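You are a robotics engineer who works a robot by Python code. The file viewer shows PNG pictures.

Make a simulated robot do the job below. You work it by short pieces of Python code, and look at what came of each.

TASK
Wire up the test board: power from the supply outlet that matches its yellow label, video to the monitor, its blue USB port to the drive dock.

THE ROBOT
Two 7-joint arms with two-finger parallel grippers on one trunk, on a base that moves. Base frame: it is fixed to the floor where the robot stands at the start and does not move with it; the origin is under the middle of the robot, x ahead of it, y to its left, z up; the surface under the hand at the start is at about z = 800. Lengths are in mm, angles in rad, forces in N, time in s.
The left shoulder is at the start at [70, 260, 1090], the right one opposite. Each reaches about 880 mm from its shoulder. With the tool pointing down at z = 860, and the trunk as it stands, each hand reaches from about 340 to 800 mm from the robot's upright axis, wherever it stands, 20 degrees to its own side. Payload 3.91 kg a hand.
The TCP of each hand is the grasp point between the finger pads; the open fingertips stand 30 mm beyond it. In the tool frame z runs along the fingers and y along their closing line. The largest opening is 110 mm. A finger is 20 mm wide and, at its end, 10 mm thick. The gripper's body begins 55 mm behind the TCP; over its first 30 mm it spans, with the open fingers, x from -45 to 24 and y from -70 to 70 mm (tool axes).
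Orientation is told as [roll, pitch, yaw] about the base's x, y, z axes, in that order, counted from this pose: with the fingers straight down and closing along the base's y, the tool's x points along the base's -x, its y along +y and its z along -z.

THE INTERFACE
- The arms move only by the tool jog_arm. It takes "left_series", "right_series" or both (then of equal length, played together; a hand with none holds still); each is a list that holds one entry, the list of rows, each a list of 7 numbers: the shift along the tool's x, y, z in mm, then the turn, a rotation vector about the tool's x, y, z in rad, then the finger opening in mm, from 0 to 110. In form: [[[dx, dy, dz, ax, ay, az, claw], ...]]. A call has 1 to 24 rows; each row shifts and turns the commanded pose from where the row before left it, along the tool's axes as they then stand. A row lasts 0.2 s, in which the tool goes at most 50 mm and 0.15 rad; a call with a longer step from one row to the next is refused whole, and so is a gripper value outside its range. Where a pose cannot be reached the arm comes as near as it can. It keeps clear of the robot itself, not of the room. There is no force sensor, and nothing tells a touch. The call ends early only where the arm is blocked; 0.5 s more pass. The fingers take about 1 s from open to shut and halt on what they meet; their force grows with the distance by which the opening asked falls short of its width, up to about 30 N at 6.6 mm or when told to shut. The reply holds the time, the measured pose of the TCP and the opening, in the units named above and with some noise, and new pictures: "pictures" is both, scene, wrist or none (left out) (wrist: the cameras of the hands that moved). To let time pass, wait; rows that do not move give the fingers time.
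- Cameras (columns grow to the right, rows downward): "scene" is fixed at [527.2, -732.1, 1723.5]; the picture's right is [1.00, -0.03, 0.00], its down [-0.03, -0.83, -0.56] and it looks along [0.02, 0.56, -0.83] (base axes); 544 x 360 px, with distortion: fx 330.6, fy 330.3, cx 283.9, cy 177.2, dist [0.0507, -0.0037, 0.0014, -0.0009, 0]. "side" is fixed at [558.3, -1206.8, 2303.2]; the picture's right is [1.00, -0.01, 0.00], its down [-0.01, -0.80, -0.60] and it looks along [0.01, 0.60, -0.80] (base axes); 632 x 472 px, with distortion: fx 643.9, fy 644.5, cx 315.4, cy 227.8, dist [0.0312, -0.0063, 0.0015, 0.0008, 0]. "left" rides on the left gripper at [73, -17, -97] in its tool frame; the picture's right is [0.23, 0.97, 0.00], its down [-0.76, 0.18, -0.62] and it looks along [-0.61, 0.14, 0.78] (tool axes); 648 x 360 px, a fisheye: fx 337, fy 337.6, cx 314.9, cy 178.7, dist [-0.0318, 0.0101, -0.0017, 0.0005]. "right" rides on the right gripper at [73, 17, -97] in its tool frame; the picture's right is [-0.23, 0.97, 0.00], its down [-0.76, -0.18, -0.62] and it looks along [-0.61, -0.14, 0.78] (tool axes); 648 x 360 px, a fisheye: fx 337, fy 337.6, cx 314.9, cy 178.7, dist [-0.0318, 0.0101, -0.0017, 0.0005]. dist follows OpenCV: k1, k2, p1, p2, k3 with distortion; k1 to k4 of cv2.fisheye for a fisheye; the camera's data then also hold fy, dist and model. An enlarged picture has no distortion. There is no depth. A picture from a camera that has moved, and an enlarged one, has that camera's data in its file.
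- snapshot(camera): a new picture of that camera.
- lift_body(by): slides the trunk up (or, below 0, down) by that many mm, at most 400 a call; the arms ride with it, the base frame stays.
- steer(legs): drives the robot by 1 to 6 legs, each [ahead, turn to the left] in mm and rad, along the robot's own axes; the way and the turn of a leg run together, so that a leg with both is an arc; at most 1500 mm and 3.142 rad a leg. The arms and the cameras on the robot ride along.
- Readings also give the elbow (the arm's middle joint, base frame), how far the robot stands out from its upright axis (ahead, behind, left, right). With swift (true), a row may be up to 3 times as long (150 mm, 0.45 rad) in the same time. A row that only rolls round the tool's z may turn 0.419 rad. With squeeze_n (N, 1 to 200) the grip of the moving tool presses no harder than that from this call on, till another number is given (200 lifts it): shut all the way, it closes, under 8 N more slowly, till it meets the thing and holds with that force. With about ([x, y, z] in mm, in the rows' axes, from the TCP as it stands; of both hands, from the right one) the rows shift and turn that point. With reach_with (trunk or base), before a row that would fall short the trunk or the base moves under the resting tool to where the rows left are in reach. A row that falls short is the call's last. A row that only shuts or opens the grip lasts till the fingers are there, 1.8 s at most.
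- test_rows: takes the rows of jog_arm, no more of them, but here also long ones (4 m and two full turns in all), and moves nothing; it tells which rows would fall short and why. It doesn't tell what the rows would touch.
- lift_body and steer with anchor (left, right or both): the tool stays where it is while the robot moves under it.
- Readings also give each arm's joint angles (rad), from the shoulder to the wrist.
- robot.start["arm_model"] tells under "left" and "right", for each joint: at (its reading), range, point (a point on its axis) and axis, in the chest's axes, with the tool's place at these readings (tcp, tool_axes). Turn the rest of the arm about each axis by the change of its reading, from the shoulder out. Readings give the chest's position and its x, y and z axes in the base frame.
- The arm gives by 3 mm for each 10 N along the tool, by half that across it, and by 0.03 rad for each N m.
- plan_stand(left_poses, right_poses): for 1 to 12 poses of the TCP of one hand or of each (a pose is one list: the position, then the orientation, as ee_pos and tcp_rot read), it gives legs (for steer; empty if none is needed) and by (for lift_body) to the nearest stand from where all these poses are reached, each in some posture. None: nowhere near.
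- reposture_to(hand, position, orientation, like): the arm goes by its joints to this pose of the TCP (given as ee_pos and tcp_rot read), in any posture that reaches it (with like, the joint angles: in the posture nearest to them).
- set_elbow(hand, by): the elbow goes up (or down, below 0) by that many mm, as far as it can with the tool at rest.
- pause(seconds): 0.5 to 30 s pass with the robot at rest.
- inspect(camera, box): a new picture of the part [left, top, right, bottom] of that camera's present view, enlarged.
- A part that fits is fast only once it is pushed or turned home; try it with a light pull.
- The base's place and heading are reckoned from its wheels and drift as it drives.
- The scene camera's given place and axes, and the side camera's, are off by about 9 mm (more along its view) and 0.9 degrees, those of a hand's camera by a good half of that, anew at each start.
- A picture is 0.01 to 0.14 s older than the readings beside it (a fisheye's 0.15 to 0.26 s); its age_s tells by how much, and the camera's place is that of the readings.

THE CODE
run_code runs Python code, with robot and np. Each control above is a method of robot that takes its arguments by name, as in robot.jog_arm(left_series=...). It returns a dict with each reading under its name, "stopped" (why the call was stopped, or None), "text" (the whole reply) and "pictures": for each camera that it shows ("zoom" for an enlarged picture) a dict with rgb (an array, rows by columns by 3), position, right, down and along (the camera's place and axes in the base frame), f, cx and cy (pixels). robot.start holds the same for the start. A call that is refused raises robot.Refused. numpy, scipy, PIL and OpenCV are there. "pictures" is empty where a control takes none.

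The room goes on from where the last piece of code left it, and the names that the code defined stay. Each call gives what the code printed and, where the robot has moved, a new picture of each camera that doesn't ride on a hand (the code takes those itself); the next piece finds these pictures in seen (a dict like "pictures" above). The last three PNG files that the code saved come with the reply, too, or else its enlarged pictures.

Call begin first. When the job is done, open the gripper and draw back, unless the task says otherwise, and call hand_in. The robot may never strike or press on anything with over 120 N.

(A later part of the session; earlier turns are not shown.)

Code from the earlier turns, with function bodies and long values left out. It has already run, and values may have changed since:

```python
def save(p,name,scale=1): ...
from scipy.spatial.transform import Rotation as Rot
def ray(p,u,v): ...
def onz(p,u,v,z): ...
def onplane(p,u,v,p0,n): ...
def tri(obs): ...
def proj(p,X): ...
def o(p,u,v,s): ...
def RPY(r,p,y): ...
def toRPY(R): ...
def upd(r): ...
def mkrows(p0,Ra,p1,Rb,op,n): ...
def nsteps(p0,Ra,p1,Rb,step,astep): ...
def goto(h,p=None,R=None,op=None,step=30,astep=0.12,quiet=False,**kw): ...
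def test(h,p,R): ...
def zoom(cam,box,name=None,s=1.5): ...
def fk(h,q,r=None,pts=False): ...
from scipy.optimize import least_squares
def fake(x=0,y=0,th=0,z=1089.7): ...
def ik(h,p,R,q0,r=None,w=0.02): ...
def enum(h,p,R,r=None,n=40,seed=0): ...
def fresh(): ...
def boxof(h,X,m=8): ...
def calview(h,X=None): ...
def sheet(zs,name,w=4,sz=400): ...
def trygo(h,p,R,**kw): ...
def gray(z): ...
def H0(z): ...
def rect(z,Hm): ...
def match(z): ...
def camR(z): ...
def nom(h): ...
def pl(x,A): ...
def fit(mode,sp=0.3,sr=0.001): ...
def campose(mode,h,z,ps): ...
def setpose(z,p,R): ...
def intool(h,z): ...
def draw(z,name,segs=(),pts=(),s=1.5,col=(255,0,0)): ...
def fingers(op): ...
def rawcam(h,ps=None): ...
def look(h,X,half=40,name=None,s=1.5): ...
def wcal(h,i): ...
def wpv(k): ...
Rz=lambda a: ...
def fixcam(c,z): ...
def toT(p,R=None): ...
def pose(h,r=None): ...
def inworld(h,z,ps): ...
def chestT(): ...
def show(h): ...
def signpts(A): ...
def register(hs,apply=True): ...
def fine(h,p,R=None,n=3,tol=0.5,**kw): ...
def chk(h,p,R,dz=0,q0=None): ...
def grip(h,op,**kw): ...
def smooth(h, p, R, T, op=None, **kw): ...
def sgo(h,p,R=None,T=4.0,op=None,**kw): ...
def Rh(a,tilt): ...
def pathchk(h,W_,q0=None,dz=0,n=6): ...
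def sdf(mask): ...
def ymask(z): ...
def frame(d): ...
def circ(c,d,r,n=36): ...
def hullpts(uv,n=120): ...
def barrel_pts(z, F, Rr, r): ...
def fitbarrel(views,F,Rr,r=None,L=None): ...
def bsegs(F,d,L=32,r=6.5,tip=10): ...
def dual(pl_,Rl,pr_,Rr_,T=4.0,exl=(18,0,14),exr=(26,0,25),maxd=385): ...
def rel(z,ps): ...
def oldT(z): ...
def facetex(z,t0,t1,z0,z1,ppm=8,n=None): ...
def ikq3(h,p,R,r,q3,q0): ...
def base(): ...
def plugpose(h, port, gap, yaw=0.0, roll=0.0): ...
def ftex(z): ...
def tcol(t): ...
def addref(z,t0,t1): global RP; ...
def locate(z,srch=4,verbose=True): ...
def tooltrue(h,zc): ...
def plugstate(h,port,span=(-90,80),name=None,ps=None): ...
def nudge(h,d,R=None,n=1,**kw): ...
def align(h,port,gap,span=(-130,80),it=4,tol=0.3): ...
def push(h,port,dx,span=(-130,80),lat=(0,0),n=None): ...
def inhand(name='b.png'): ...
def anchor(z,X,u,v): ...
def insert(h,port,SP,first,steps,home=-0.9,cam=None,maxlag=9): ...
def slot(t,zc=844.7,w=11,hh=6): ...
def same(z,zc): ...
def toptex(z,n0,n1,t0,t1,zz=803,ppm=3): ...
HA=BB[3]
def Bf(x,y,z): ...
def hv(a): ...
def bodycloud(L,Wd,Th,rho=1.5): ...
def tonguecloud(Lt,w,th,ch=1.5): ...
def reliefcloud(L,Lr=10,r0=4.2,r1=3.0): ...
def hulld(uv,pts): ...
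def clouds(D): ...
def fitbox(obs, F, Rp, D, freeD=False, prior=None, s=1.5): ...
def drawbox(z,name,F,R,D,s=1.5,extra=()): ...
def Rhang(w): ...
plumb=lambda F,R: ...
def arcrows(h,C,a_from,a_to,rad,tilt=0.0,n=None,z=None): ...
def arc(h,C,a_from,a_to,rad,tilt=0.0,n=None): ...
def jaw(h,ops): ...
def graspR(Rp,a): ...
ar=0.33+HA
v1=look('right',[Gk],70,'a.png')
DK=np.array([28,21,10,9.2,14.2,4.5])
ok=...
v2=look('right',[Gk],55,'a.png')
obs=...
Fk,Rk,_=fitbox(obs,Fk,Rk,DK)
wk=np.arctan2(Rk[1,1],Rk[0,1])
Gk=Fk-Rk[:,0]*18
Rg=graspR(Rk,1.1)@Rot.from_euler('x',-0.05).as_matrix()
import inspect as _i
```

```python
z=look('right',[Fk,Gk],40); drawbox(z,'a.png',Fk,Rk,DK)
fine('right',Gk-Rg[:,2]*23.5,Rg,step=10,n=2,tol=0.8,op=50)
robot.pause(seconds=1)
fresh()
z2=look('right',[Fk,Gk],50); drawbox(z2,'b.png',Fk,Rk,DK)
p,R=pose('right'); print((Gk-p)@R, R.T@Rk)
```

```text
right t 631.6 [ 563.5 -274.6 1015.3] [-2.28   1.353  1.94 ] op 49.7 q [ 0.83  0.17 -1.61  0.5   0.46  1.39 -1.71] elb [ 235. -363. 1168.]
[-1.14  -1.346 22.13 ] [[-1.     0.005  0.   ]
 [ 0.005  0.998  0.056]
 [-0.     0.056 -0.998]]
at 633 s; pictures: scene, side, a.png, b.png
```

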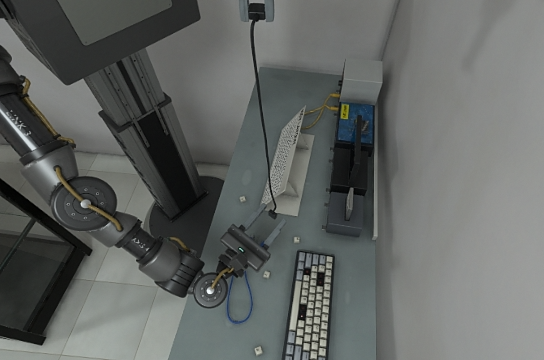

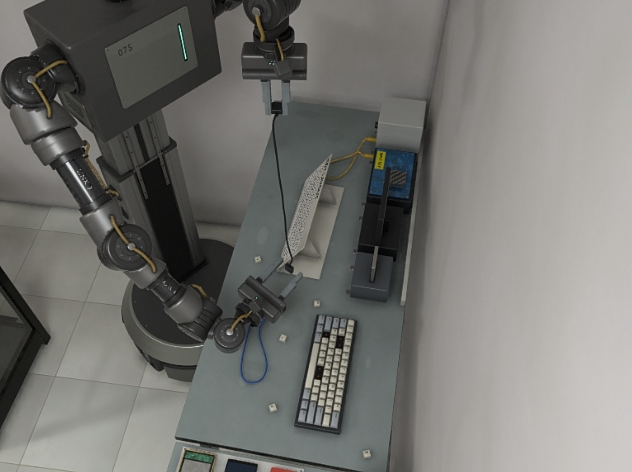

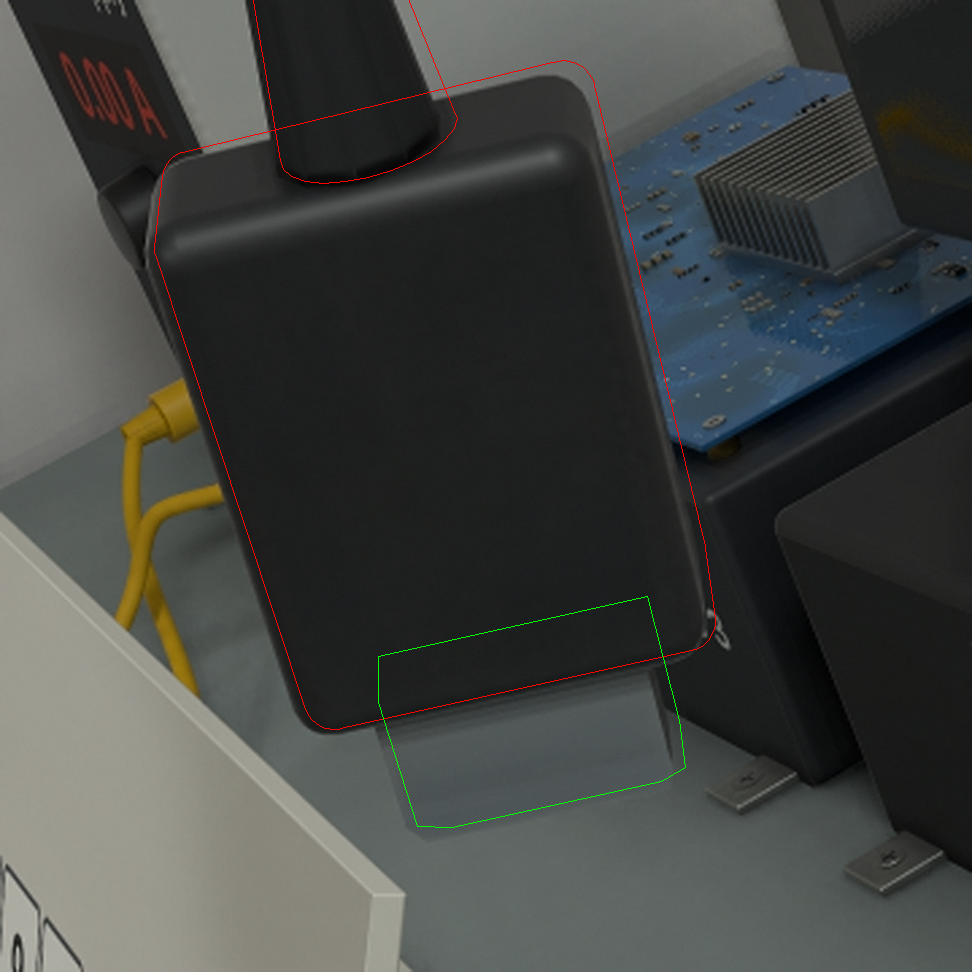

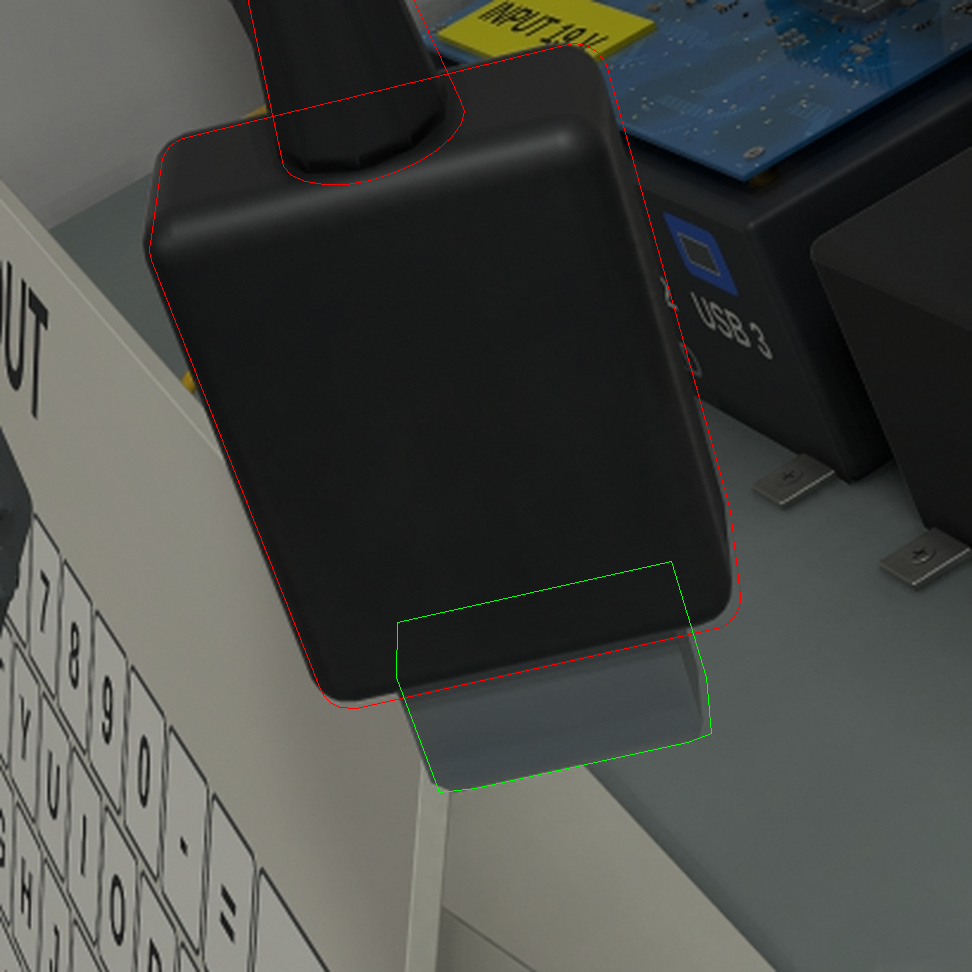

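```python
fresh();p,R=pose('right'); print((Gk-p)@R)
jaw('right',[42,34,28,24,21,19,17]);grip('right',0)
robot.pause(seconds=0.5);fresh();show('right')
p,R=pose('right')
z3=look('right',[Fk,Gk],60); drawbox(z3,'a.png',Fk,Rk,DK)
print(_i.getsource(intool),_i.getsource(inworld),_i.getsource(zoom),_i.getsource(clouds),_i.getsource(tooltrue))
```

```text
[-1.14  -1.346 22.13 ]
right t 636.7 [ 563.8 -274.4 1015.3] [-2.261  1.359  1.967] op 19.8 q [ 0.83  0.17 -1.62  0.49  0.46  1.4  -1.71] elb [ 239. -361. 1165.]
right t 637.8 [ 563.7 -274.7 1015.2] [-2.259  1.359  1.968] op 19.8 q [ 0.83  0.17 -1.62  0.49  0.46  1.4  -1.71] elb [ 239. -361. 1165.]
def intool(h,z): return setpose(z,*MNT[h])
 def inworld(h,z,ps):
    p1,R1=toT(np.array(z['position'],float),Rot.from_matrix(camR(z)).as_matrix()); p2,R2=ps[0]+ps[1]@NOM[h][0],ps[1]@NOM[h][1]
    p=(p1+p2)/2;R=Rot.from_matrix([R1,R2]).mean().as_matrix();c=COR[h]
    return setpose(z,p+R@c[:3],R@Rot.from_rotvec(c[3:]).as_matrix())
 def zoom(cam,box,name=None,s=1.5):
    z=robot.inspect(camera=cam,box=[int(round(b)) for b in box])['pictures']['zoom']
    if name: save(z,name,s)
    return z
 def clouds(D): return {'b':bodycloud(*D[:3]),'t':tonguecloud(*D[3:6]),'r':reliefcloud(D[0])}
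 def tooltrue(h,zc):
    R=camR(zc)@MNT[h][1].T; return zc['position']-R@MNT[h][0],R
at 638 s; pictures: scene, side, a.png
```

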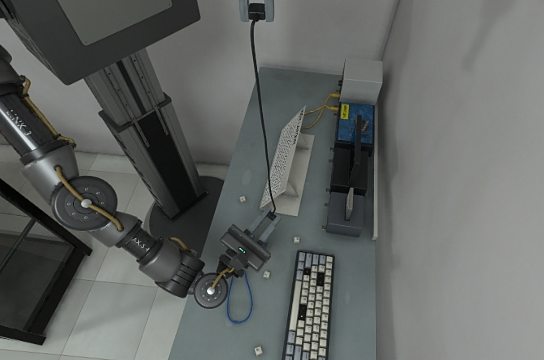

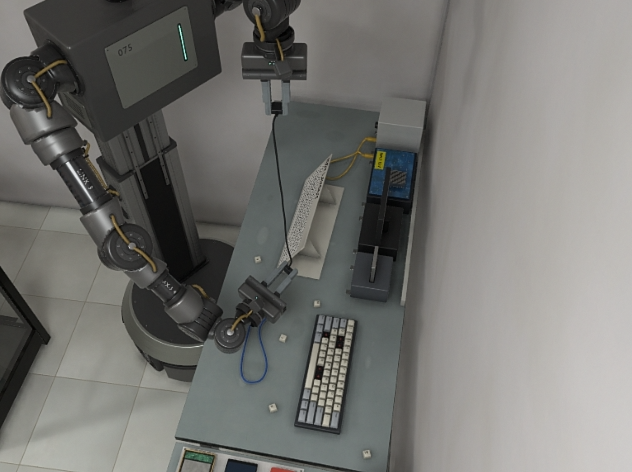

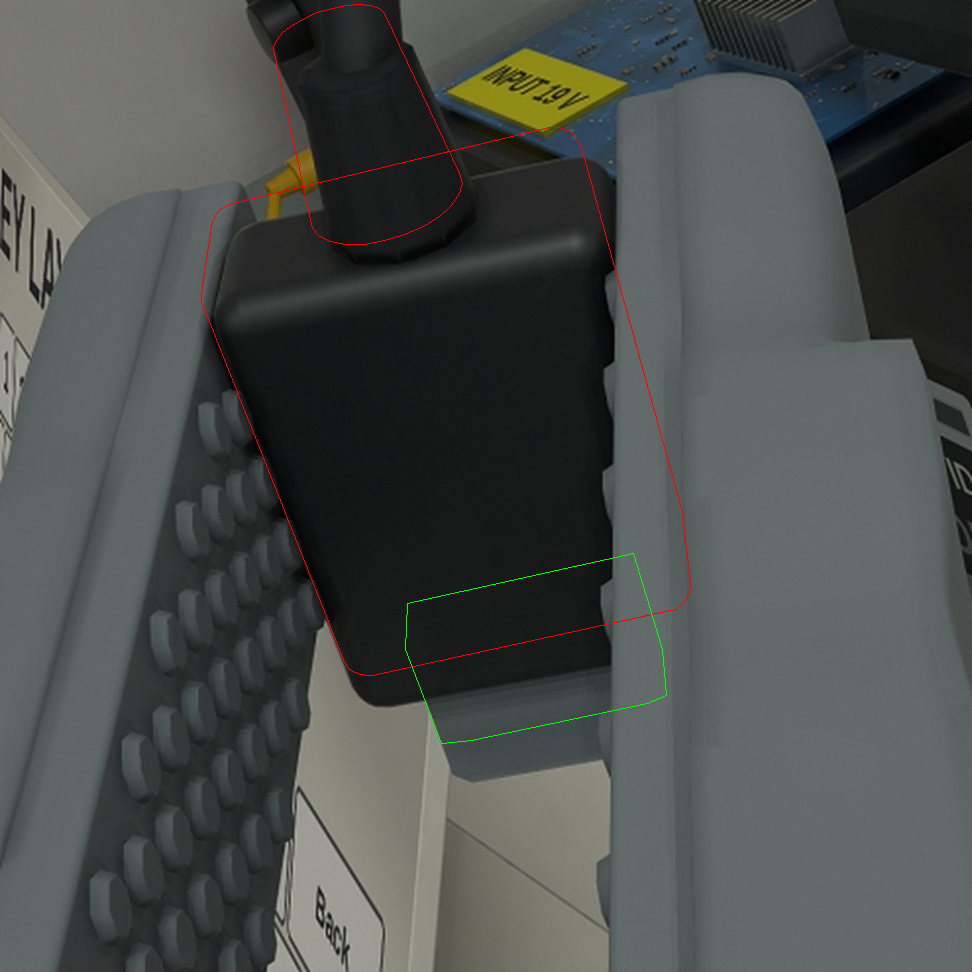

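```python
EXR=(19,0,23);kw=dict(exl=(19,0,23),exr=EXR,maxd=472)
ok=dual(Bf(520,35,1480),Rh(-.8+HA,1.45),Bf(550,-75,1075),Rh(1.2+HA,.3),T=3.0,**kw)
if ok: ok=dual(Bf(515,60,1450),Rh(-.8+HA,1.45),Bf(530,-120,1130),Rh(.75+HA,.85),T=3.0,**kw)
if ok: ok=dual(Bf(520,100,1380),Rh(-.6+HA,1.5),Bf(530,-180,1230),Rh(.7+HA,1.57),T=3.6,**kw)
```

```text
left t 641.0 [ 565.5 -187.  1480.2] [-0.004  0.123  1.741] op 20.0 q [ 2.48  0.02 -2.04  1.4  -1.18  0.9  -0.98] elb [ 511.   97. 1716.]
right t 641.0 [ 526.6 -293.9 1074. ] [-0.02   1.273 -2.554] op 19.8 q [ 1.27  0.64 -2.14  1.68  0.38  0.1  -1.92] elb [ 161. -513. 1312.]
span 380
left t 644.6 [ 573.3 -164.6 1450.7] [0.001 0.115 1.747] op 20.0 q [ 2.44  0.12 -2.01  1.55 -1.16  0.8  -0.91] elb [ 536.  123. 1706.]
right t 644.6 [ 485.2 -322.  1127.5] [ 0.009  0.728 -2.984] op 19.8 q [ 1.67  0.61 -2.12  2.09 -0.44 -0.56 -1.15] elb [ 185. -526. 1442.]
span 337
left t 648.7 [ 601.5 -134.  1380.7] [-0.001  0.069  1.947] op 20.0 q [ 2.31  0.21 -2.02  1.68 -1.17  0.64 -0.7 ] elb [ 584.  130. 1670.]
right t 648.7 [ 451.4 -370.1 1233. ] [-0.004  0.    -3.035] op 19.8 q [ 2.08  0.34 -2.17  1.78 -1.07  0.38 -0.87] elb [ 238. -449. 1588.]
span 298
at 649 s; pictures: scene, side
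```

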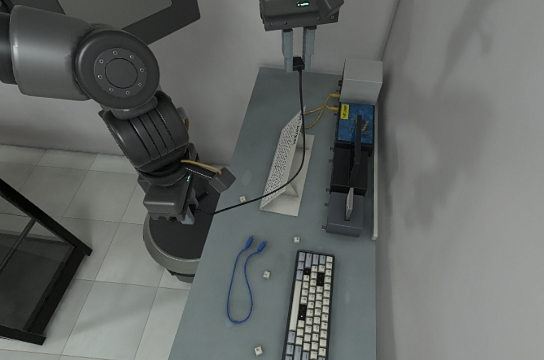

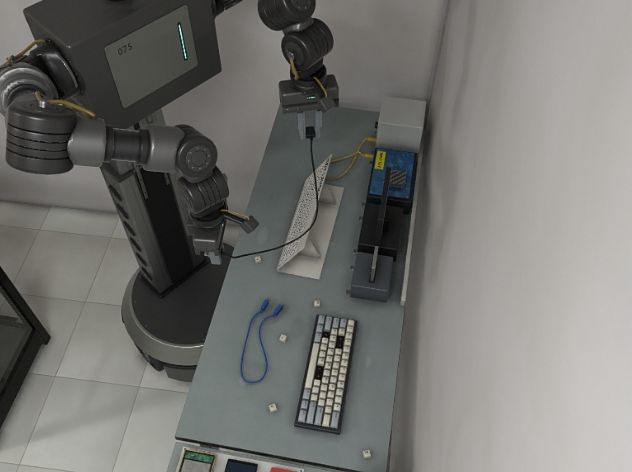

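```python
V=np.pi/2
ok=dual(Bf(520,100,1340),Rh(.5+HA,V),Bf(525,-160,1230),Rh(.3+HA,V),T=3.6,**kw)
if ok: ok=dual(Bf(520,90,1320),Rh(1.57+HA,V),Bf(520,-130,1230),Rh(0+HA,V),T=3.6,**kw)
robot.pause(seconds=2);fresh()
pr,Rr=pose('right')
zs=look('left',[pr+Rr@[-25,0,23],pr+Rr@[25,0,23]],30,'a.png')
hzr=zoom('right',[260,70,390,200],'b.png');hzrt=intool('right',hzr)
```

```text
left t 652.5 [ 599.9 -132.1 1337.6] [0.006 0.    3.046] op 19.8 q [ 2.2   0.2  -1.96  1.67 -1.25  0.58  0.37] elb [ 602.  118. 1635.]
right t 652.5 [ 460.6 -353.6 1230.2] [ 0.001 -0.002  2.839] op 19.8 q [ 2.04  0.32 -2.1   1.77 -1.12  0.36 -0.44] elb [ 253. -443. 1575.]
span 286
left t 656.3 [ 594.8 -142.5 1321. ] [ 0.002 -0.001 -2.17 ] op 19.8 q [ 2.15  0.18 -1.95  1.66 -1.25  0.55  1.45] elb [ 604.  100. 1625.]
right t 656.3 [ 472.4 -322.9 1229.7] [-0.002 -0.003  2.545] op 19.8 q [ 2.02  0.26 -2.05  1.77 -1.14  0.36 -0.09] elb [ 269. -430. 1573.]
span 256
at 659 s; pictures: scene, side, a.png, b.png
```

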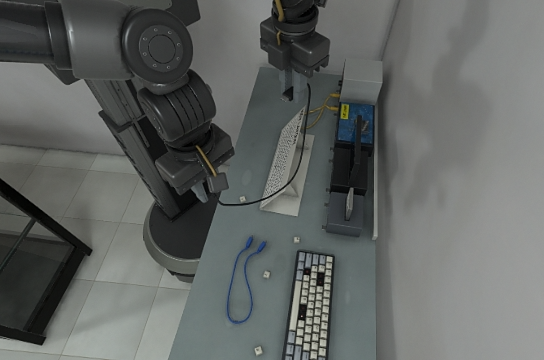

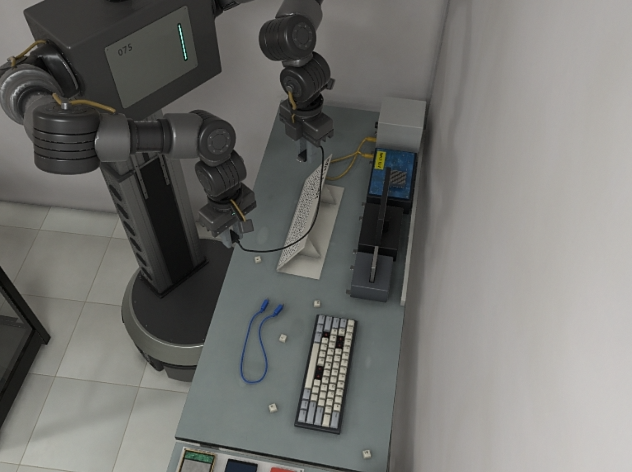

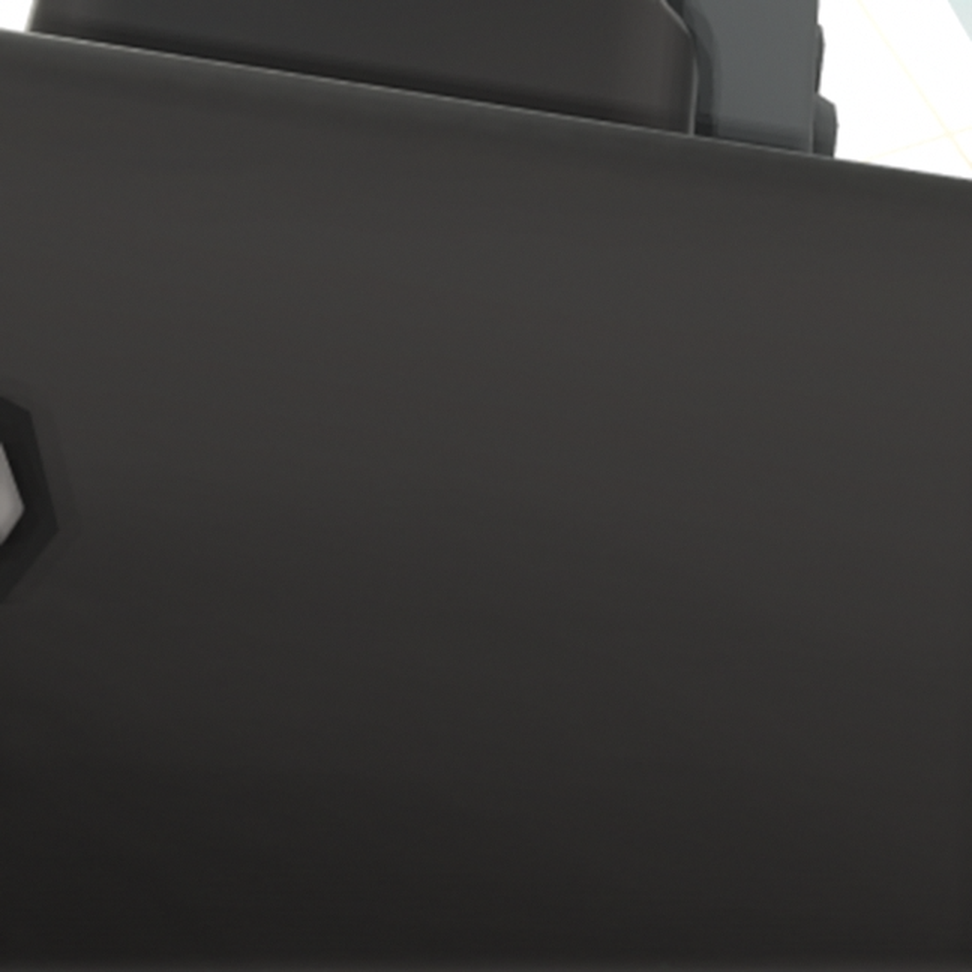

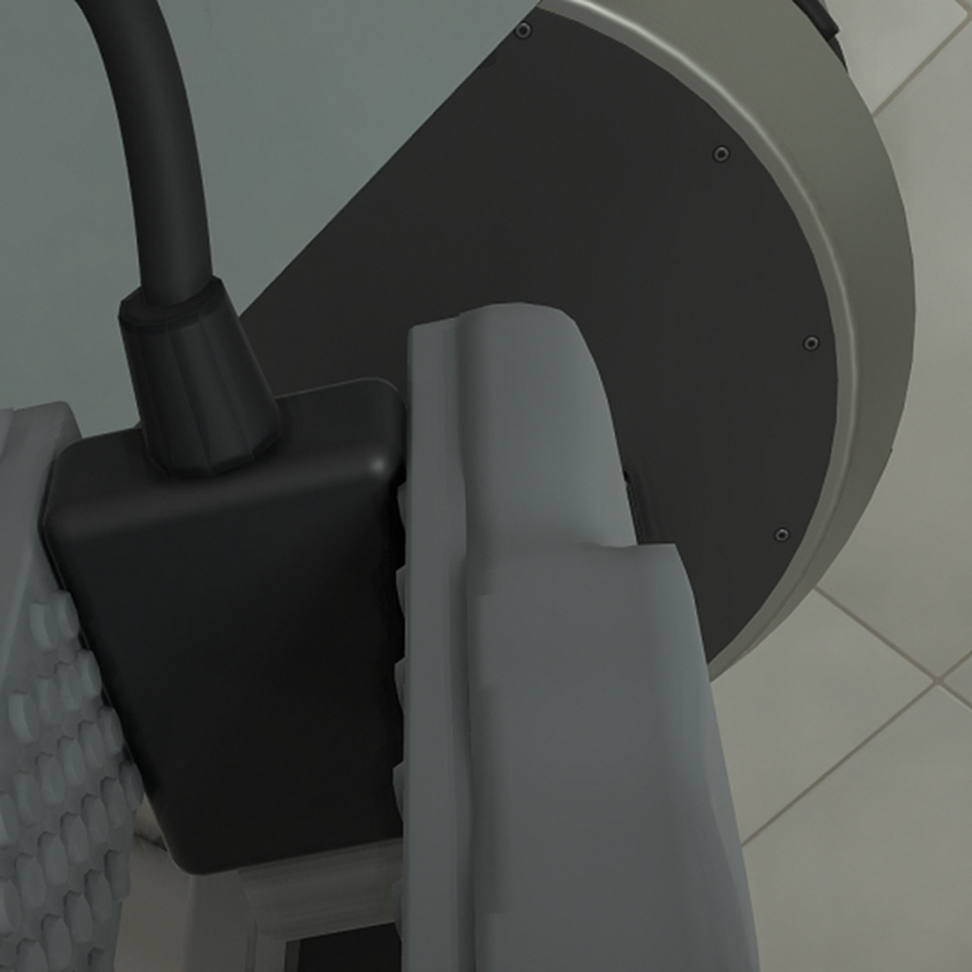

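```python
s=robot.snapshot(camera='left')['pictures']['left'];save(s,'a.png',1.5)
s2=robot.snapshot(camera='right')['pictures']['right'];save(s2,'b.png',1.5)
print(proj(rawcam('left'),[pr+Rr@[0,0,23]]))
```

```text
[[269.993 264.013]]
at 659 s; pictures: a.png, b.png
```

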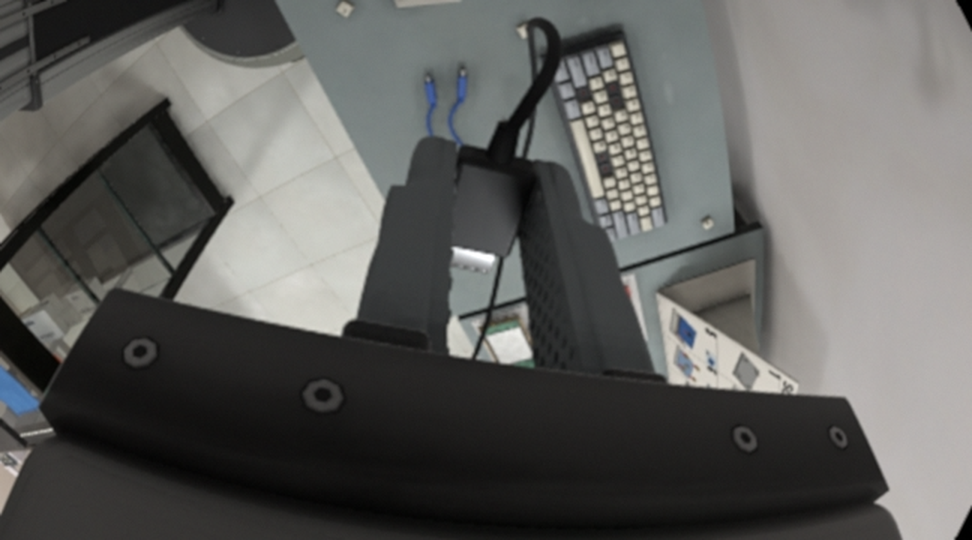

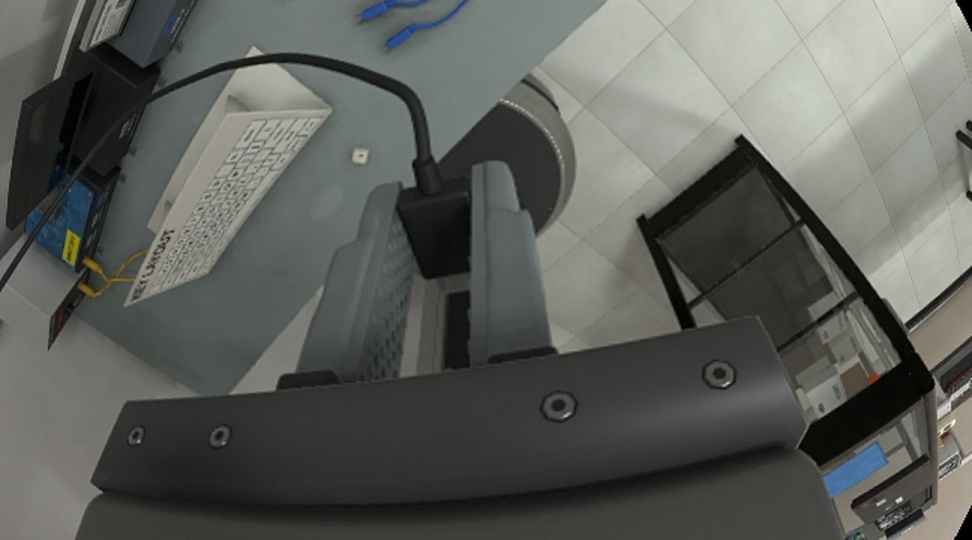

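```python
ok=dual(Bf(520,70,1310),Rh(2.65+HA,V),Bf(535,-120,1230),Rh(0+HA,V),T=3.6,**kw)
robot.pause(seconds=1);fresh()
pr,Rr=pose('right');print(proj(rawcam('left'),[pr+Rr@[0,0,23]]))
zs=look('left',[pr+Rr@[-28,0,23],pr+Rr@[25,0,23]],30,'a.png');zs_ps=pose('right')
hzr=zoom('right',[235,90,345,200],'b.png');hzrt=intool('right',hzr)
hzl=zoom('left',[265,80,375,190],'c.png');hzlt=intool('left',hzl)
```

```text
left t 662.8 [ 584.  -158.7 1309.2] [ 0.001  0.004 -1.084] op 19.8 q [ 2.12  0.13 -1.94  1.62 -1.25  0.54  2.56] elb [ 599.   83. 1617.]
right t 662.8 [ 488.9 -324.  1228.2] [0.005 0.003 2.544] op 19.8 q [ 2.01  0.22 -2.06  1.69 -1.14  0.37 -0.12] elb [ 283. -423. 1569.]
span 220
[[100.143 151.891]]
at 664 s; pictures: scene, side, a.png, b.png, c.png
```

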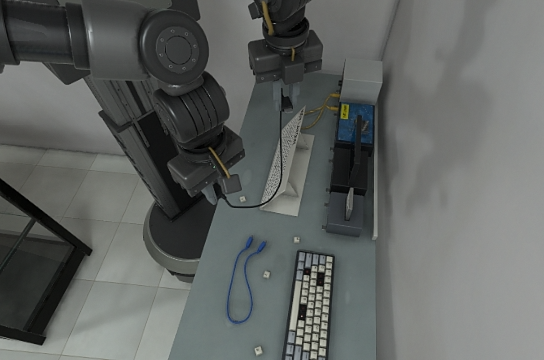

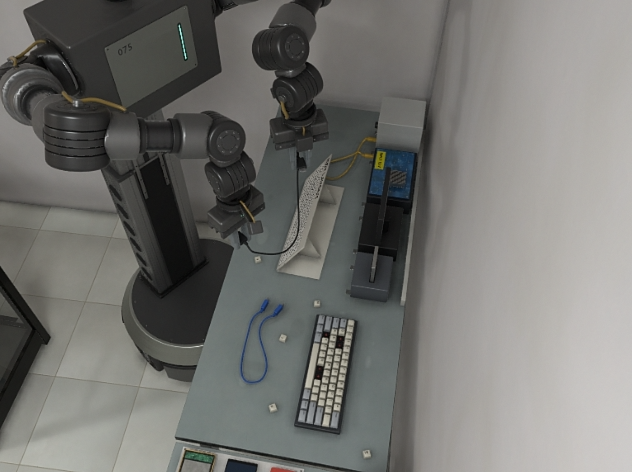

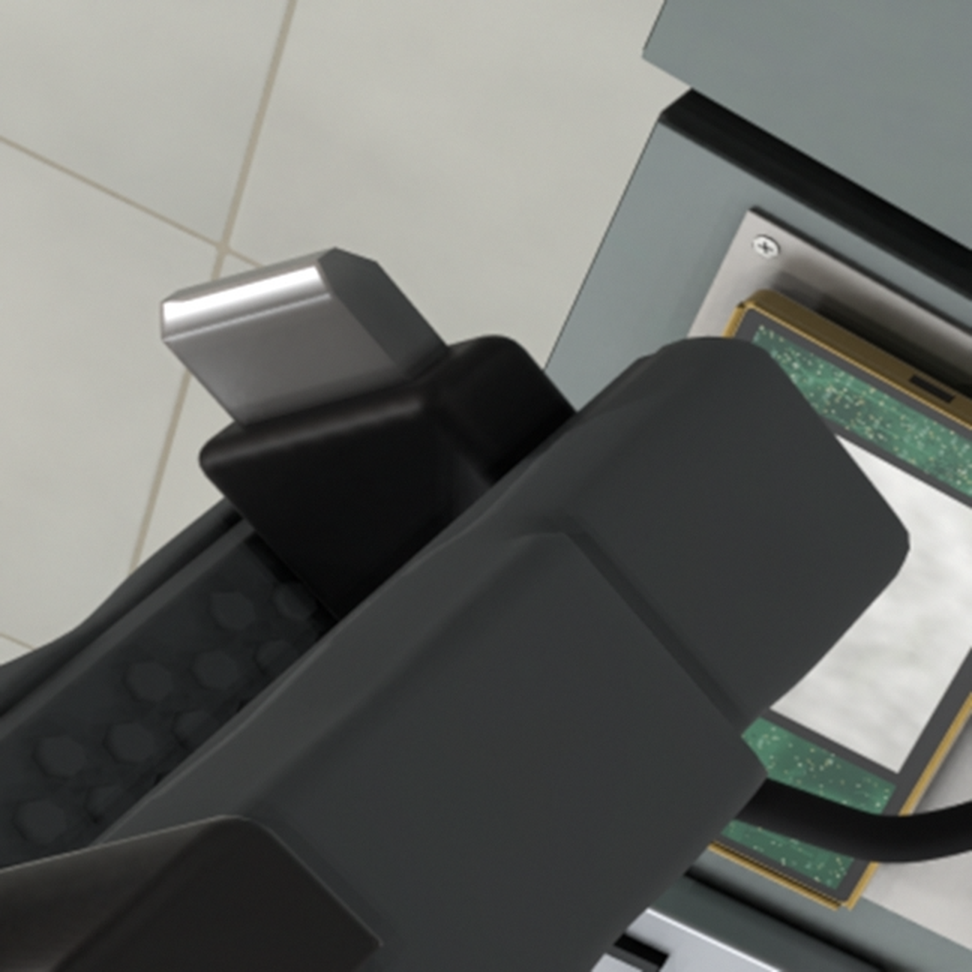

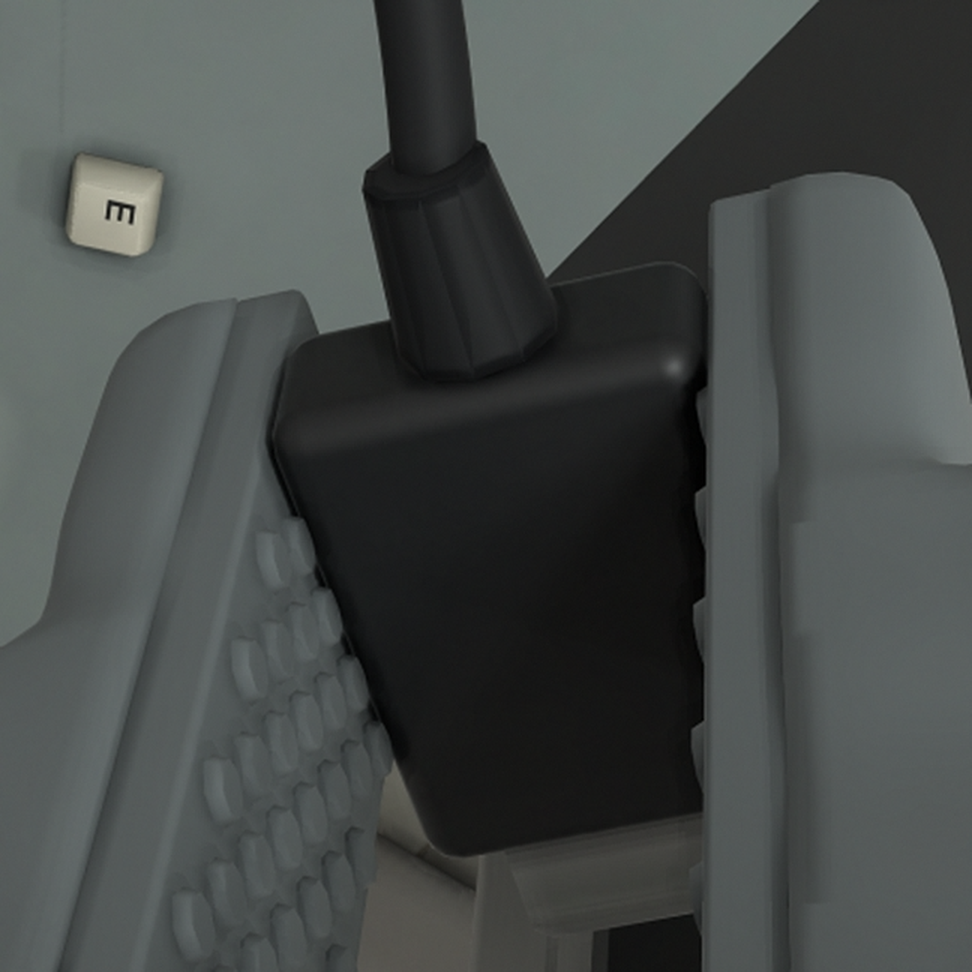

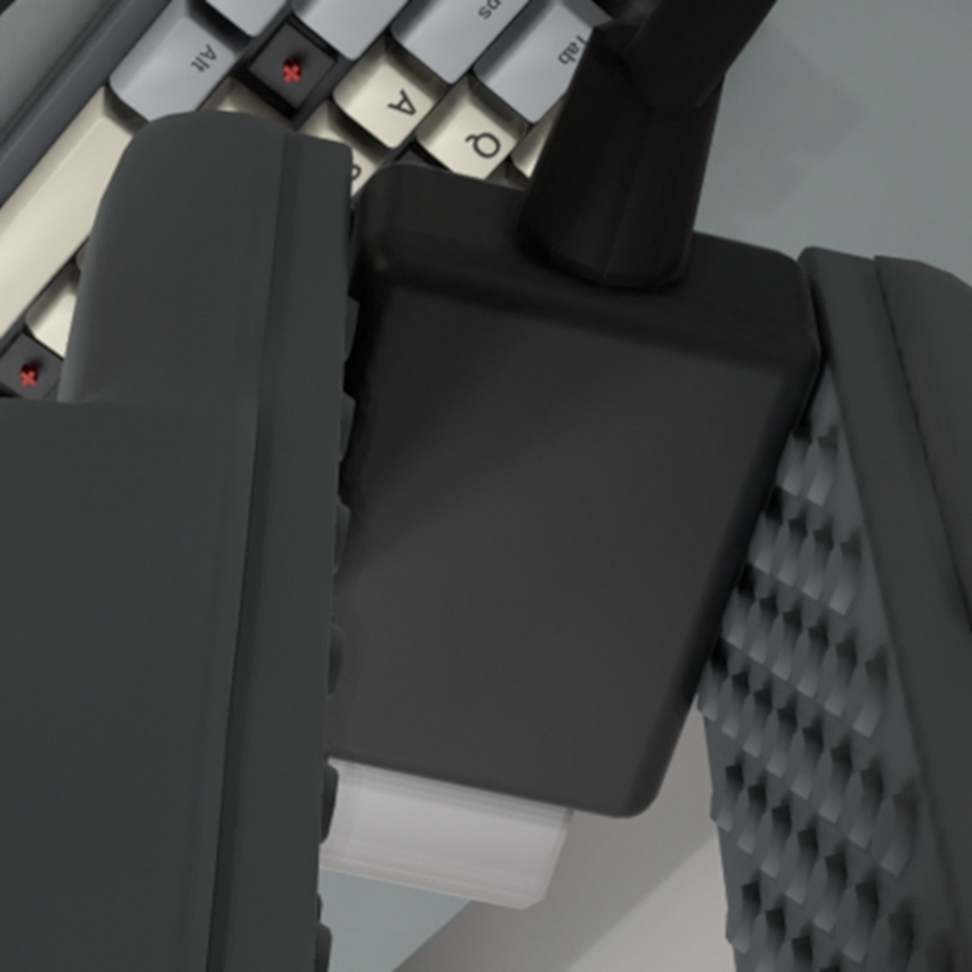

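```python
Rt0=np.array([[-1,0,0],[0,1,0],[0,0,-1.]]).T
def totool(z,ps):
    p,R=ps; return setpose(z,R.T@(z['position']-p),R.T@camR(z))
def fit2(own,side,F,D,s=1.5,sp=1.5):
    # own: (cam,part,pts) in tool frame; side: same but its camera may shift
    def f(x):
        R=Rot.from_rotvec(x[3:6]).as_matrix()@Rt0;C=clouds(D);out=[]
        for obs,off in ((own,0),(side,x[6:9])):
            for z,part,pts in obs:
                out.append(hulld(proj(z,C[part]@R.T+F+x[:3]+off),(np.array(pts,float)+0.5)/s-0.5)*np.linalg.norm(F-z['position'])/z['f']/0.1)
        out+= [x[:3]/10,x[3:6]/[0.02,0.3,0.02],x[6:9]/sp]
        return np.concatenate(out)
    so=least_squares(f,np.zeros(9),x_scale=[1,1,1,.05,.05,.05,1,1,1],loss='soft_l1');x=so.x
    R=Rot.from_rotvec(x[3:6]).as_matrix()@Rt0;n=sum(len(a[2]) for a in own+side);sd=np.sqrt(np.diag(np.linalg.inv(so.jac.T@so.jac)))
    print('F',(F+x[:3]).round(2),'dir',R[:,0],'wide',R[:,1],'off',x[6:9].round(2),'rms',(np.sqrt(np.mean(so.fun[:n]**2))*0.1).round(3),'sd',sd[:6].round(3));return F+x[:3],R,x[6:9]
ownR=[(hzrt,'b',[(330,333),(380,322),(560,286),(640,266),(665,262),(700,285),(290,355),(277,405),(276,445),(300,505),(420,825),(460,856),(520,845),(600,829),(680,814)]),
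      (hzrt,'t',[(520,897),(540,928),(552,935),(620,925),(690,915)])]
zst=totool(zs,zs_ps)
sideR=[(zst,'b',[(200,458),(212,437),(470,338),(500,335),(520,345),(570,405),(205,472),(240,515),(330,612)]),
       (zst,'t',[(161,300),(163,338),(200,380),(235,420),(333,249),(375,261),(410,303),(445,343),(250,274)])]
FR,RR,offR=fit2(ownR,[],np.array([-18,0,23.]),DK)
FR,RR,offR=fit2(ownR,sideR,np.array([-18,0,23.]),DK)
ownL=[(hzlt,'b',[(400,164),(450,172),(490,181),(720,238),(775,250),(805,275),(816,340),(812,370),(700,680),(660,790),(625,817),(560,805),(450,783),(350,763),(360,190)]),
      (hzlt,'t',[(572,815),(555,868),(543,895),(522,908),(430,890),(330,870)])]
FL,RL,_=fit2(ownL,[],np.array([-18,0,23.]),DK)
drawbox(hzrt,'a.png',FR,RR,DK);drawbox(zst,'b.png',FR+offR,RR,DK);drawbox(hzlt,'c.png',FL,RL,DK)
```

```text
F [-18.94  -0.6   19.9 ] dir [-1.     0.005 -0.029] wide [ 0.005  1.    -0.002] off [0. 0. 0.] rms 0.128 sd [0.327 0.15  0.429 0.012 0.011 0.005]
F [-18.37  -0.46  19.39] dir [-1.    -0.004  0.003] wide [-0.004  1.     0.022] off [2.95 3.23 0.75] rms 0.226 sd [0.197 0.113 0.291 0.008 0.006 0.003]
F [-18.22   0.65  23.48] dir [-1.    -0.012 -0.014] wide [-0.012  1.    -0.006] off [0. 0. 0.] rms 0.08 sd [0.247 0.102 0.35  0.011 0.01  0.004]
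at 664 s; pictures: a.png, b.png, c.png
```

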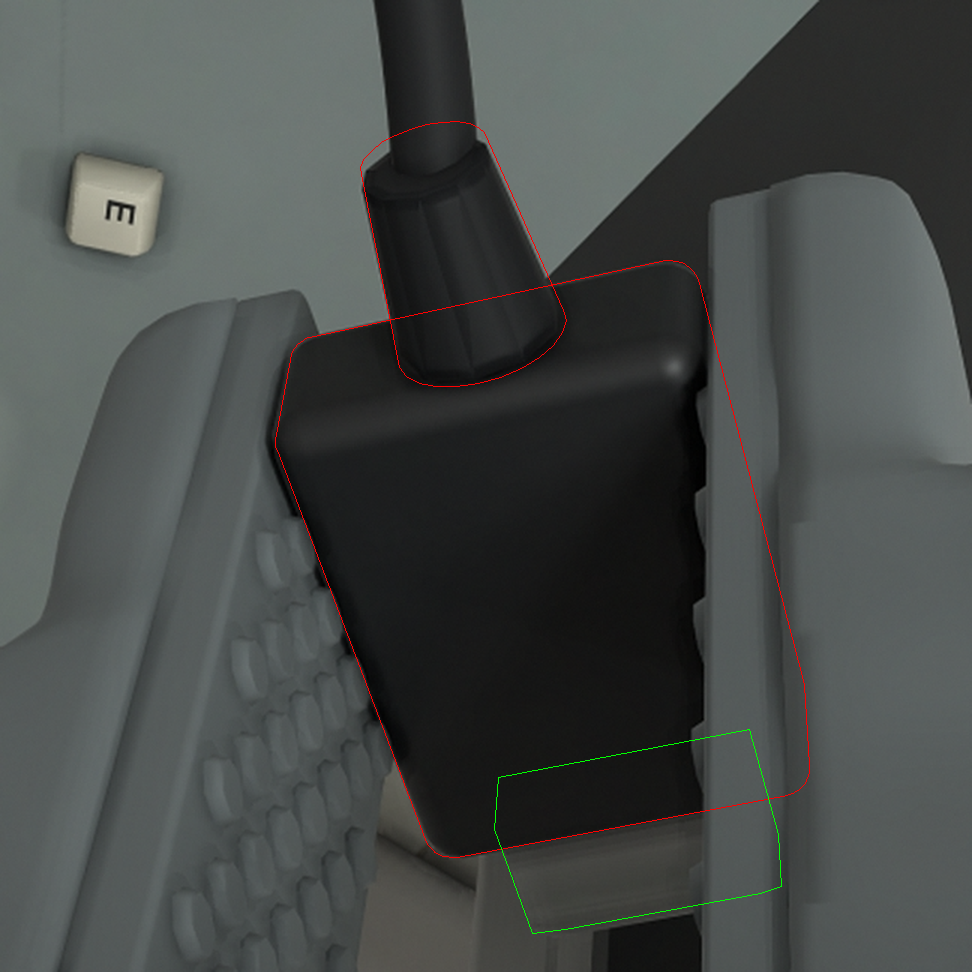

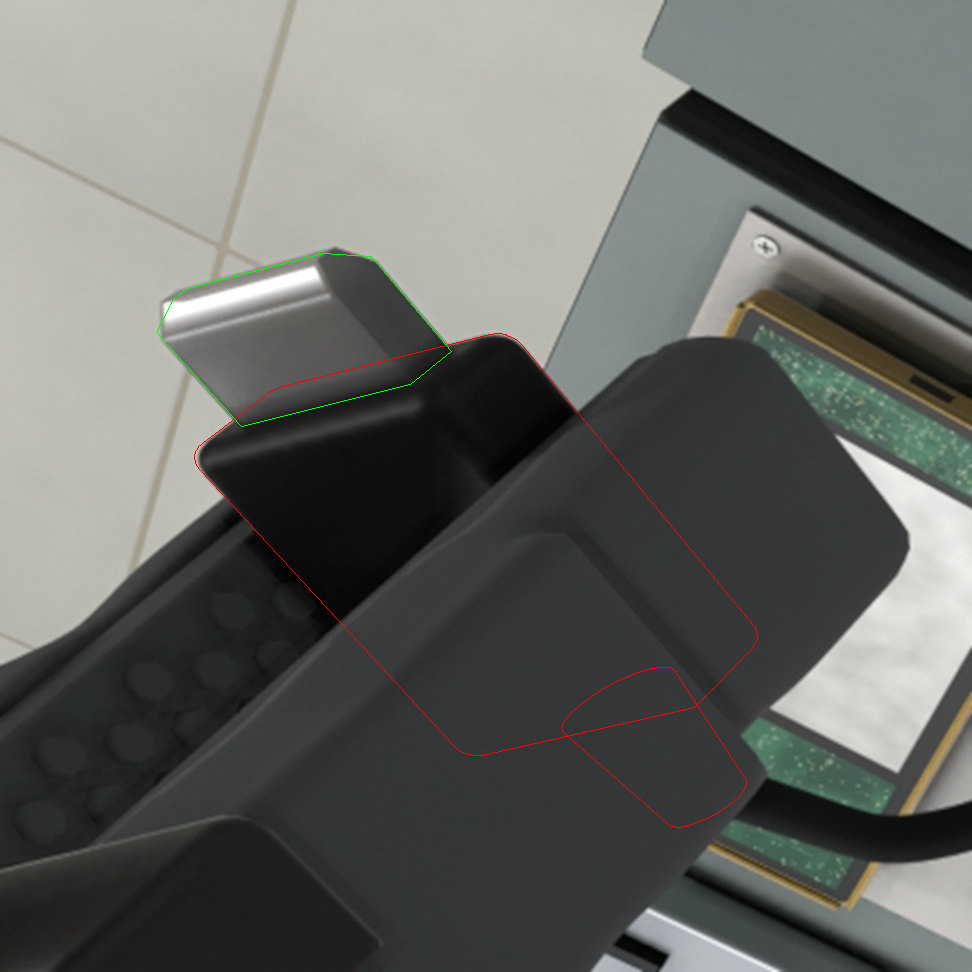

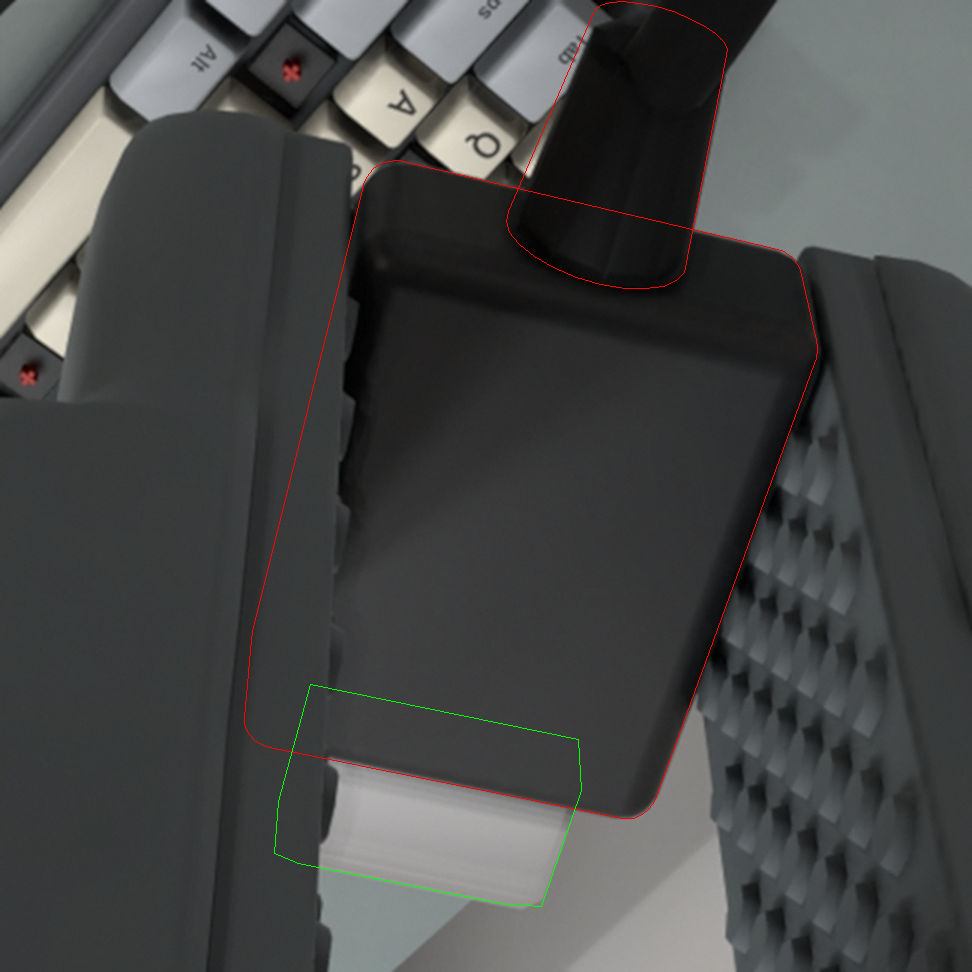

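```python
ok=dual(Bf(520,110,1280),Rh(2.65+HA,V),Bf(520,-130,1260),Rh(-1.3+HA,V),T=4.0,**kw)
if ok: ok=dual(Bf(510,120,1270),Rh(2.65+HA,V),Bf(510,-120,1270),Rh(-2.6+HA,V),T=4.0,**kw)
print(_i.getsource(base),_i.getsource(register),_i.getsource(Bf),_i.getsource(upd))
print(base())
```

```text
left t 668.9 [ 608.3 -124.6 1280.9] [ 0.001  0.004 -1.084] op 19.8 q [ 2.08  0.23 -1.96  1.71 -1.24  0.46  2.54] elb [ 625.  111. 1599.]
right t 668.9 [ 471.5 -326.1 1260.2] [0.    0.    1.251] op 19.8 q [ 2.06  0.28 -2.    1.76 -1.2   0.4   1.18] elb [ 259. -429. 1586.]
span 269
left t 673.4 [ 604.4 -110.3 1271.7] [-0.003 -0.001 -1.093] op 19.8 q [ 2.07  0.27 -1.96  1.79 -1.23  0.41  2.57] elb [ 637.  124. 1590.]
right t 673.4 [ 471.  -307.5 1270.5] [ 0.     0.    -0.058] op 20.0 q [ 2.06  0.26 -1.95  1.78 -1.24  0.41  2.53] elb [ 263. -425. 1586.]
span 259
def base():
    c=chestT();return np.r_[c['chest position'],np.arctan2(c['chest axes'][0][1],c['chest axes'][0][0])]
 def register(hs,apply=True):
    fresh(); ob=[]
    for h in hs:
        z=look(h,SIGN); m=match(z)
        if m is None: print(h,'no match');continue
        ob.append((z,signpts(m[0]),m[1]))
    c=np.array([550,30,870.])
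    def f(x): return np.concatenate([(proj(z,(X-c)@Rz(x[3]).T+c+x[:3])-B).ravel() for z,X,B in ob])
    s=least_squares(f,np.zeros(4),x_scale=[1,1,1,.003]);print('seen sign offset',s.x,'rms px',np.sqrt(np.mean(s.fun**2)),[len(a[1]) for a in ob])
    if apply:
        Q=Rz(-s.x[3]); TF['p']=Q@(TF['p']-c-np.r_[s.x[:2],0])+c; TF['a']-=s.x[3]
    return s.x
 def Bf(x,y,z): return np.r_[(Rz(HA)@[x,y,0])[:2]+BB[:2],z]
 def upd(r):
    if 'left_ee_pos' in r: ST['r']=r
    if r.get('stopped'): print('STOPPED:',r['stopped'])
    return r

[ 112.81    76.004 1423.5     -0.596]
at 673 s; pictures: scene, side
```

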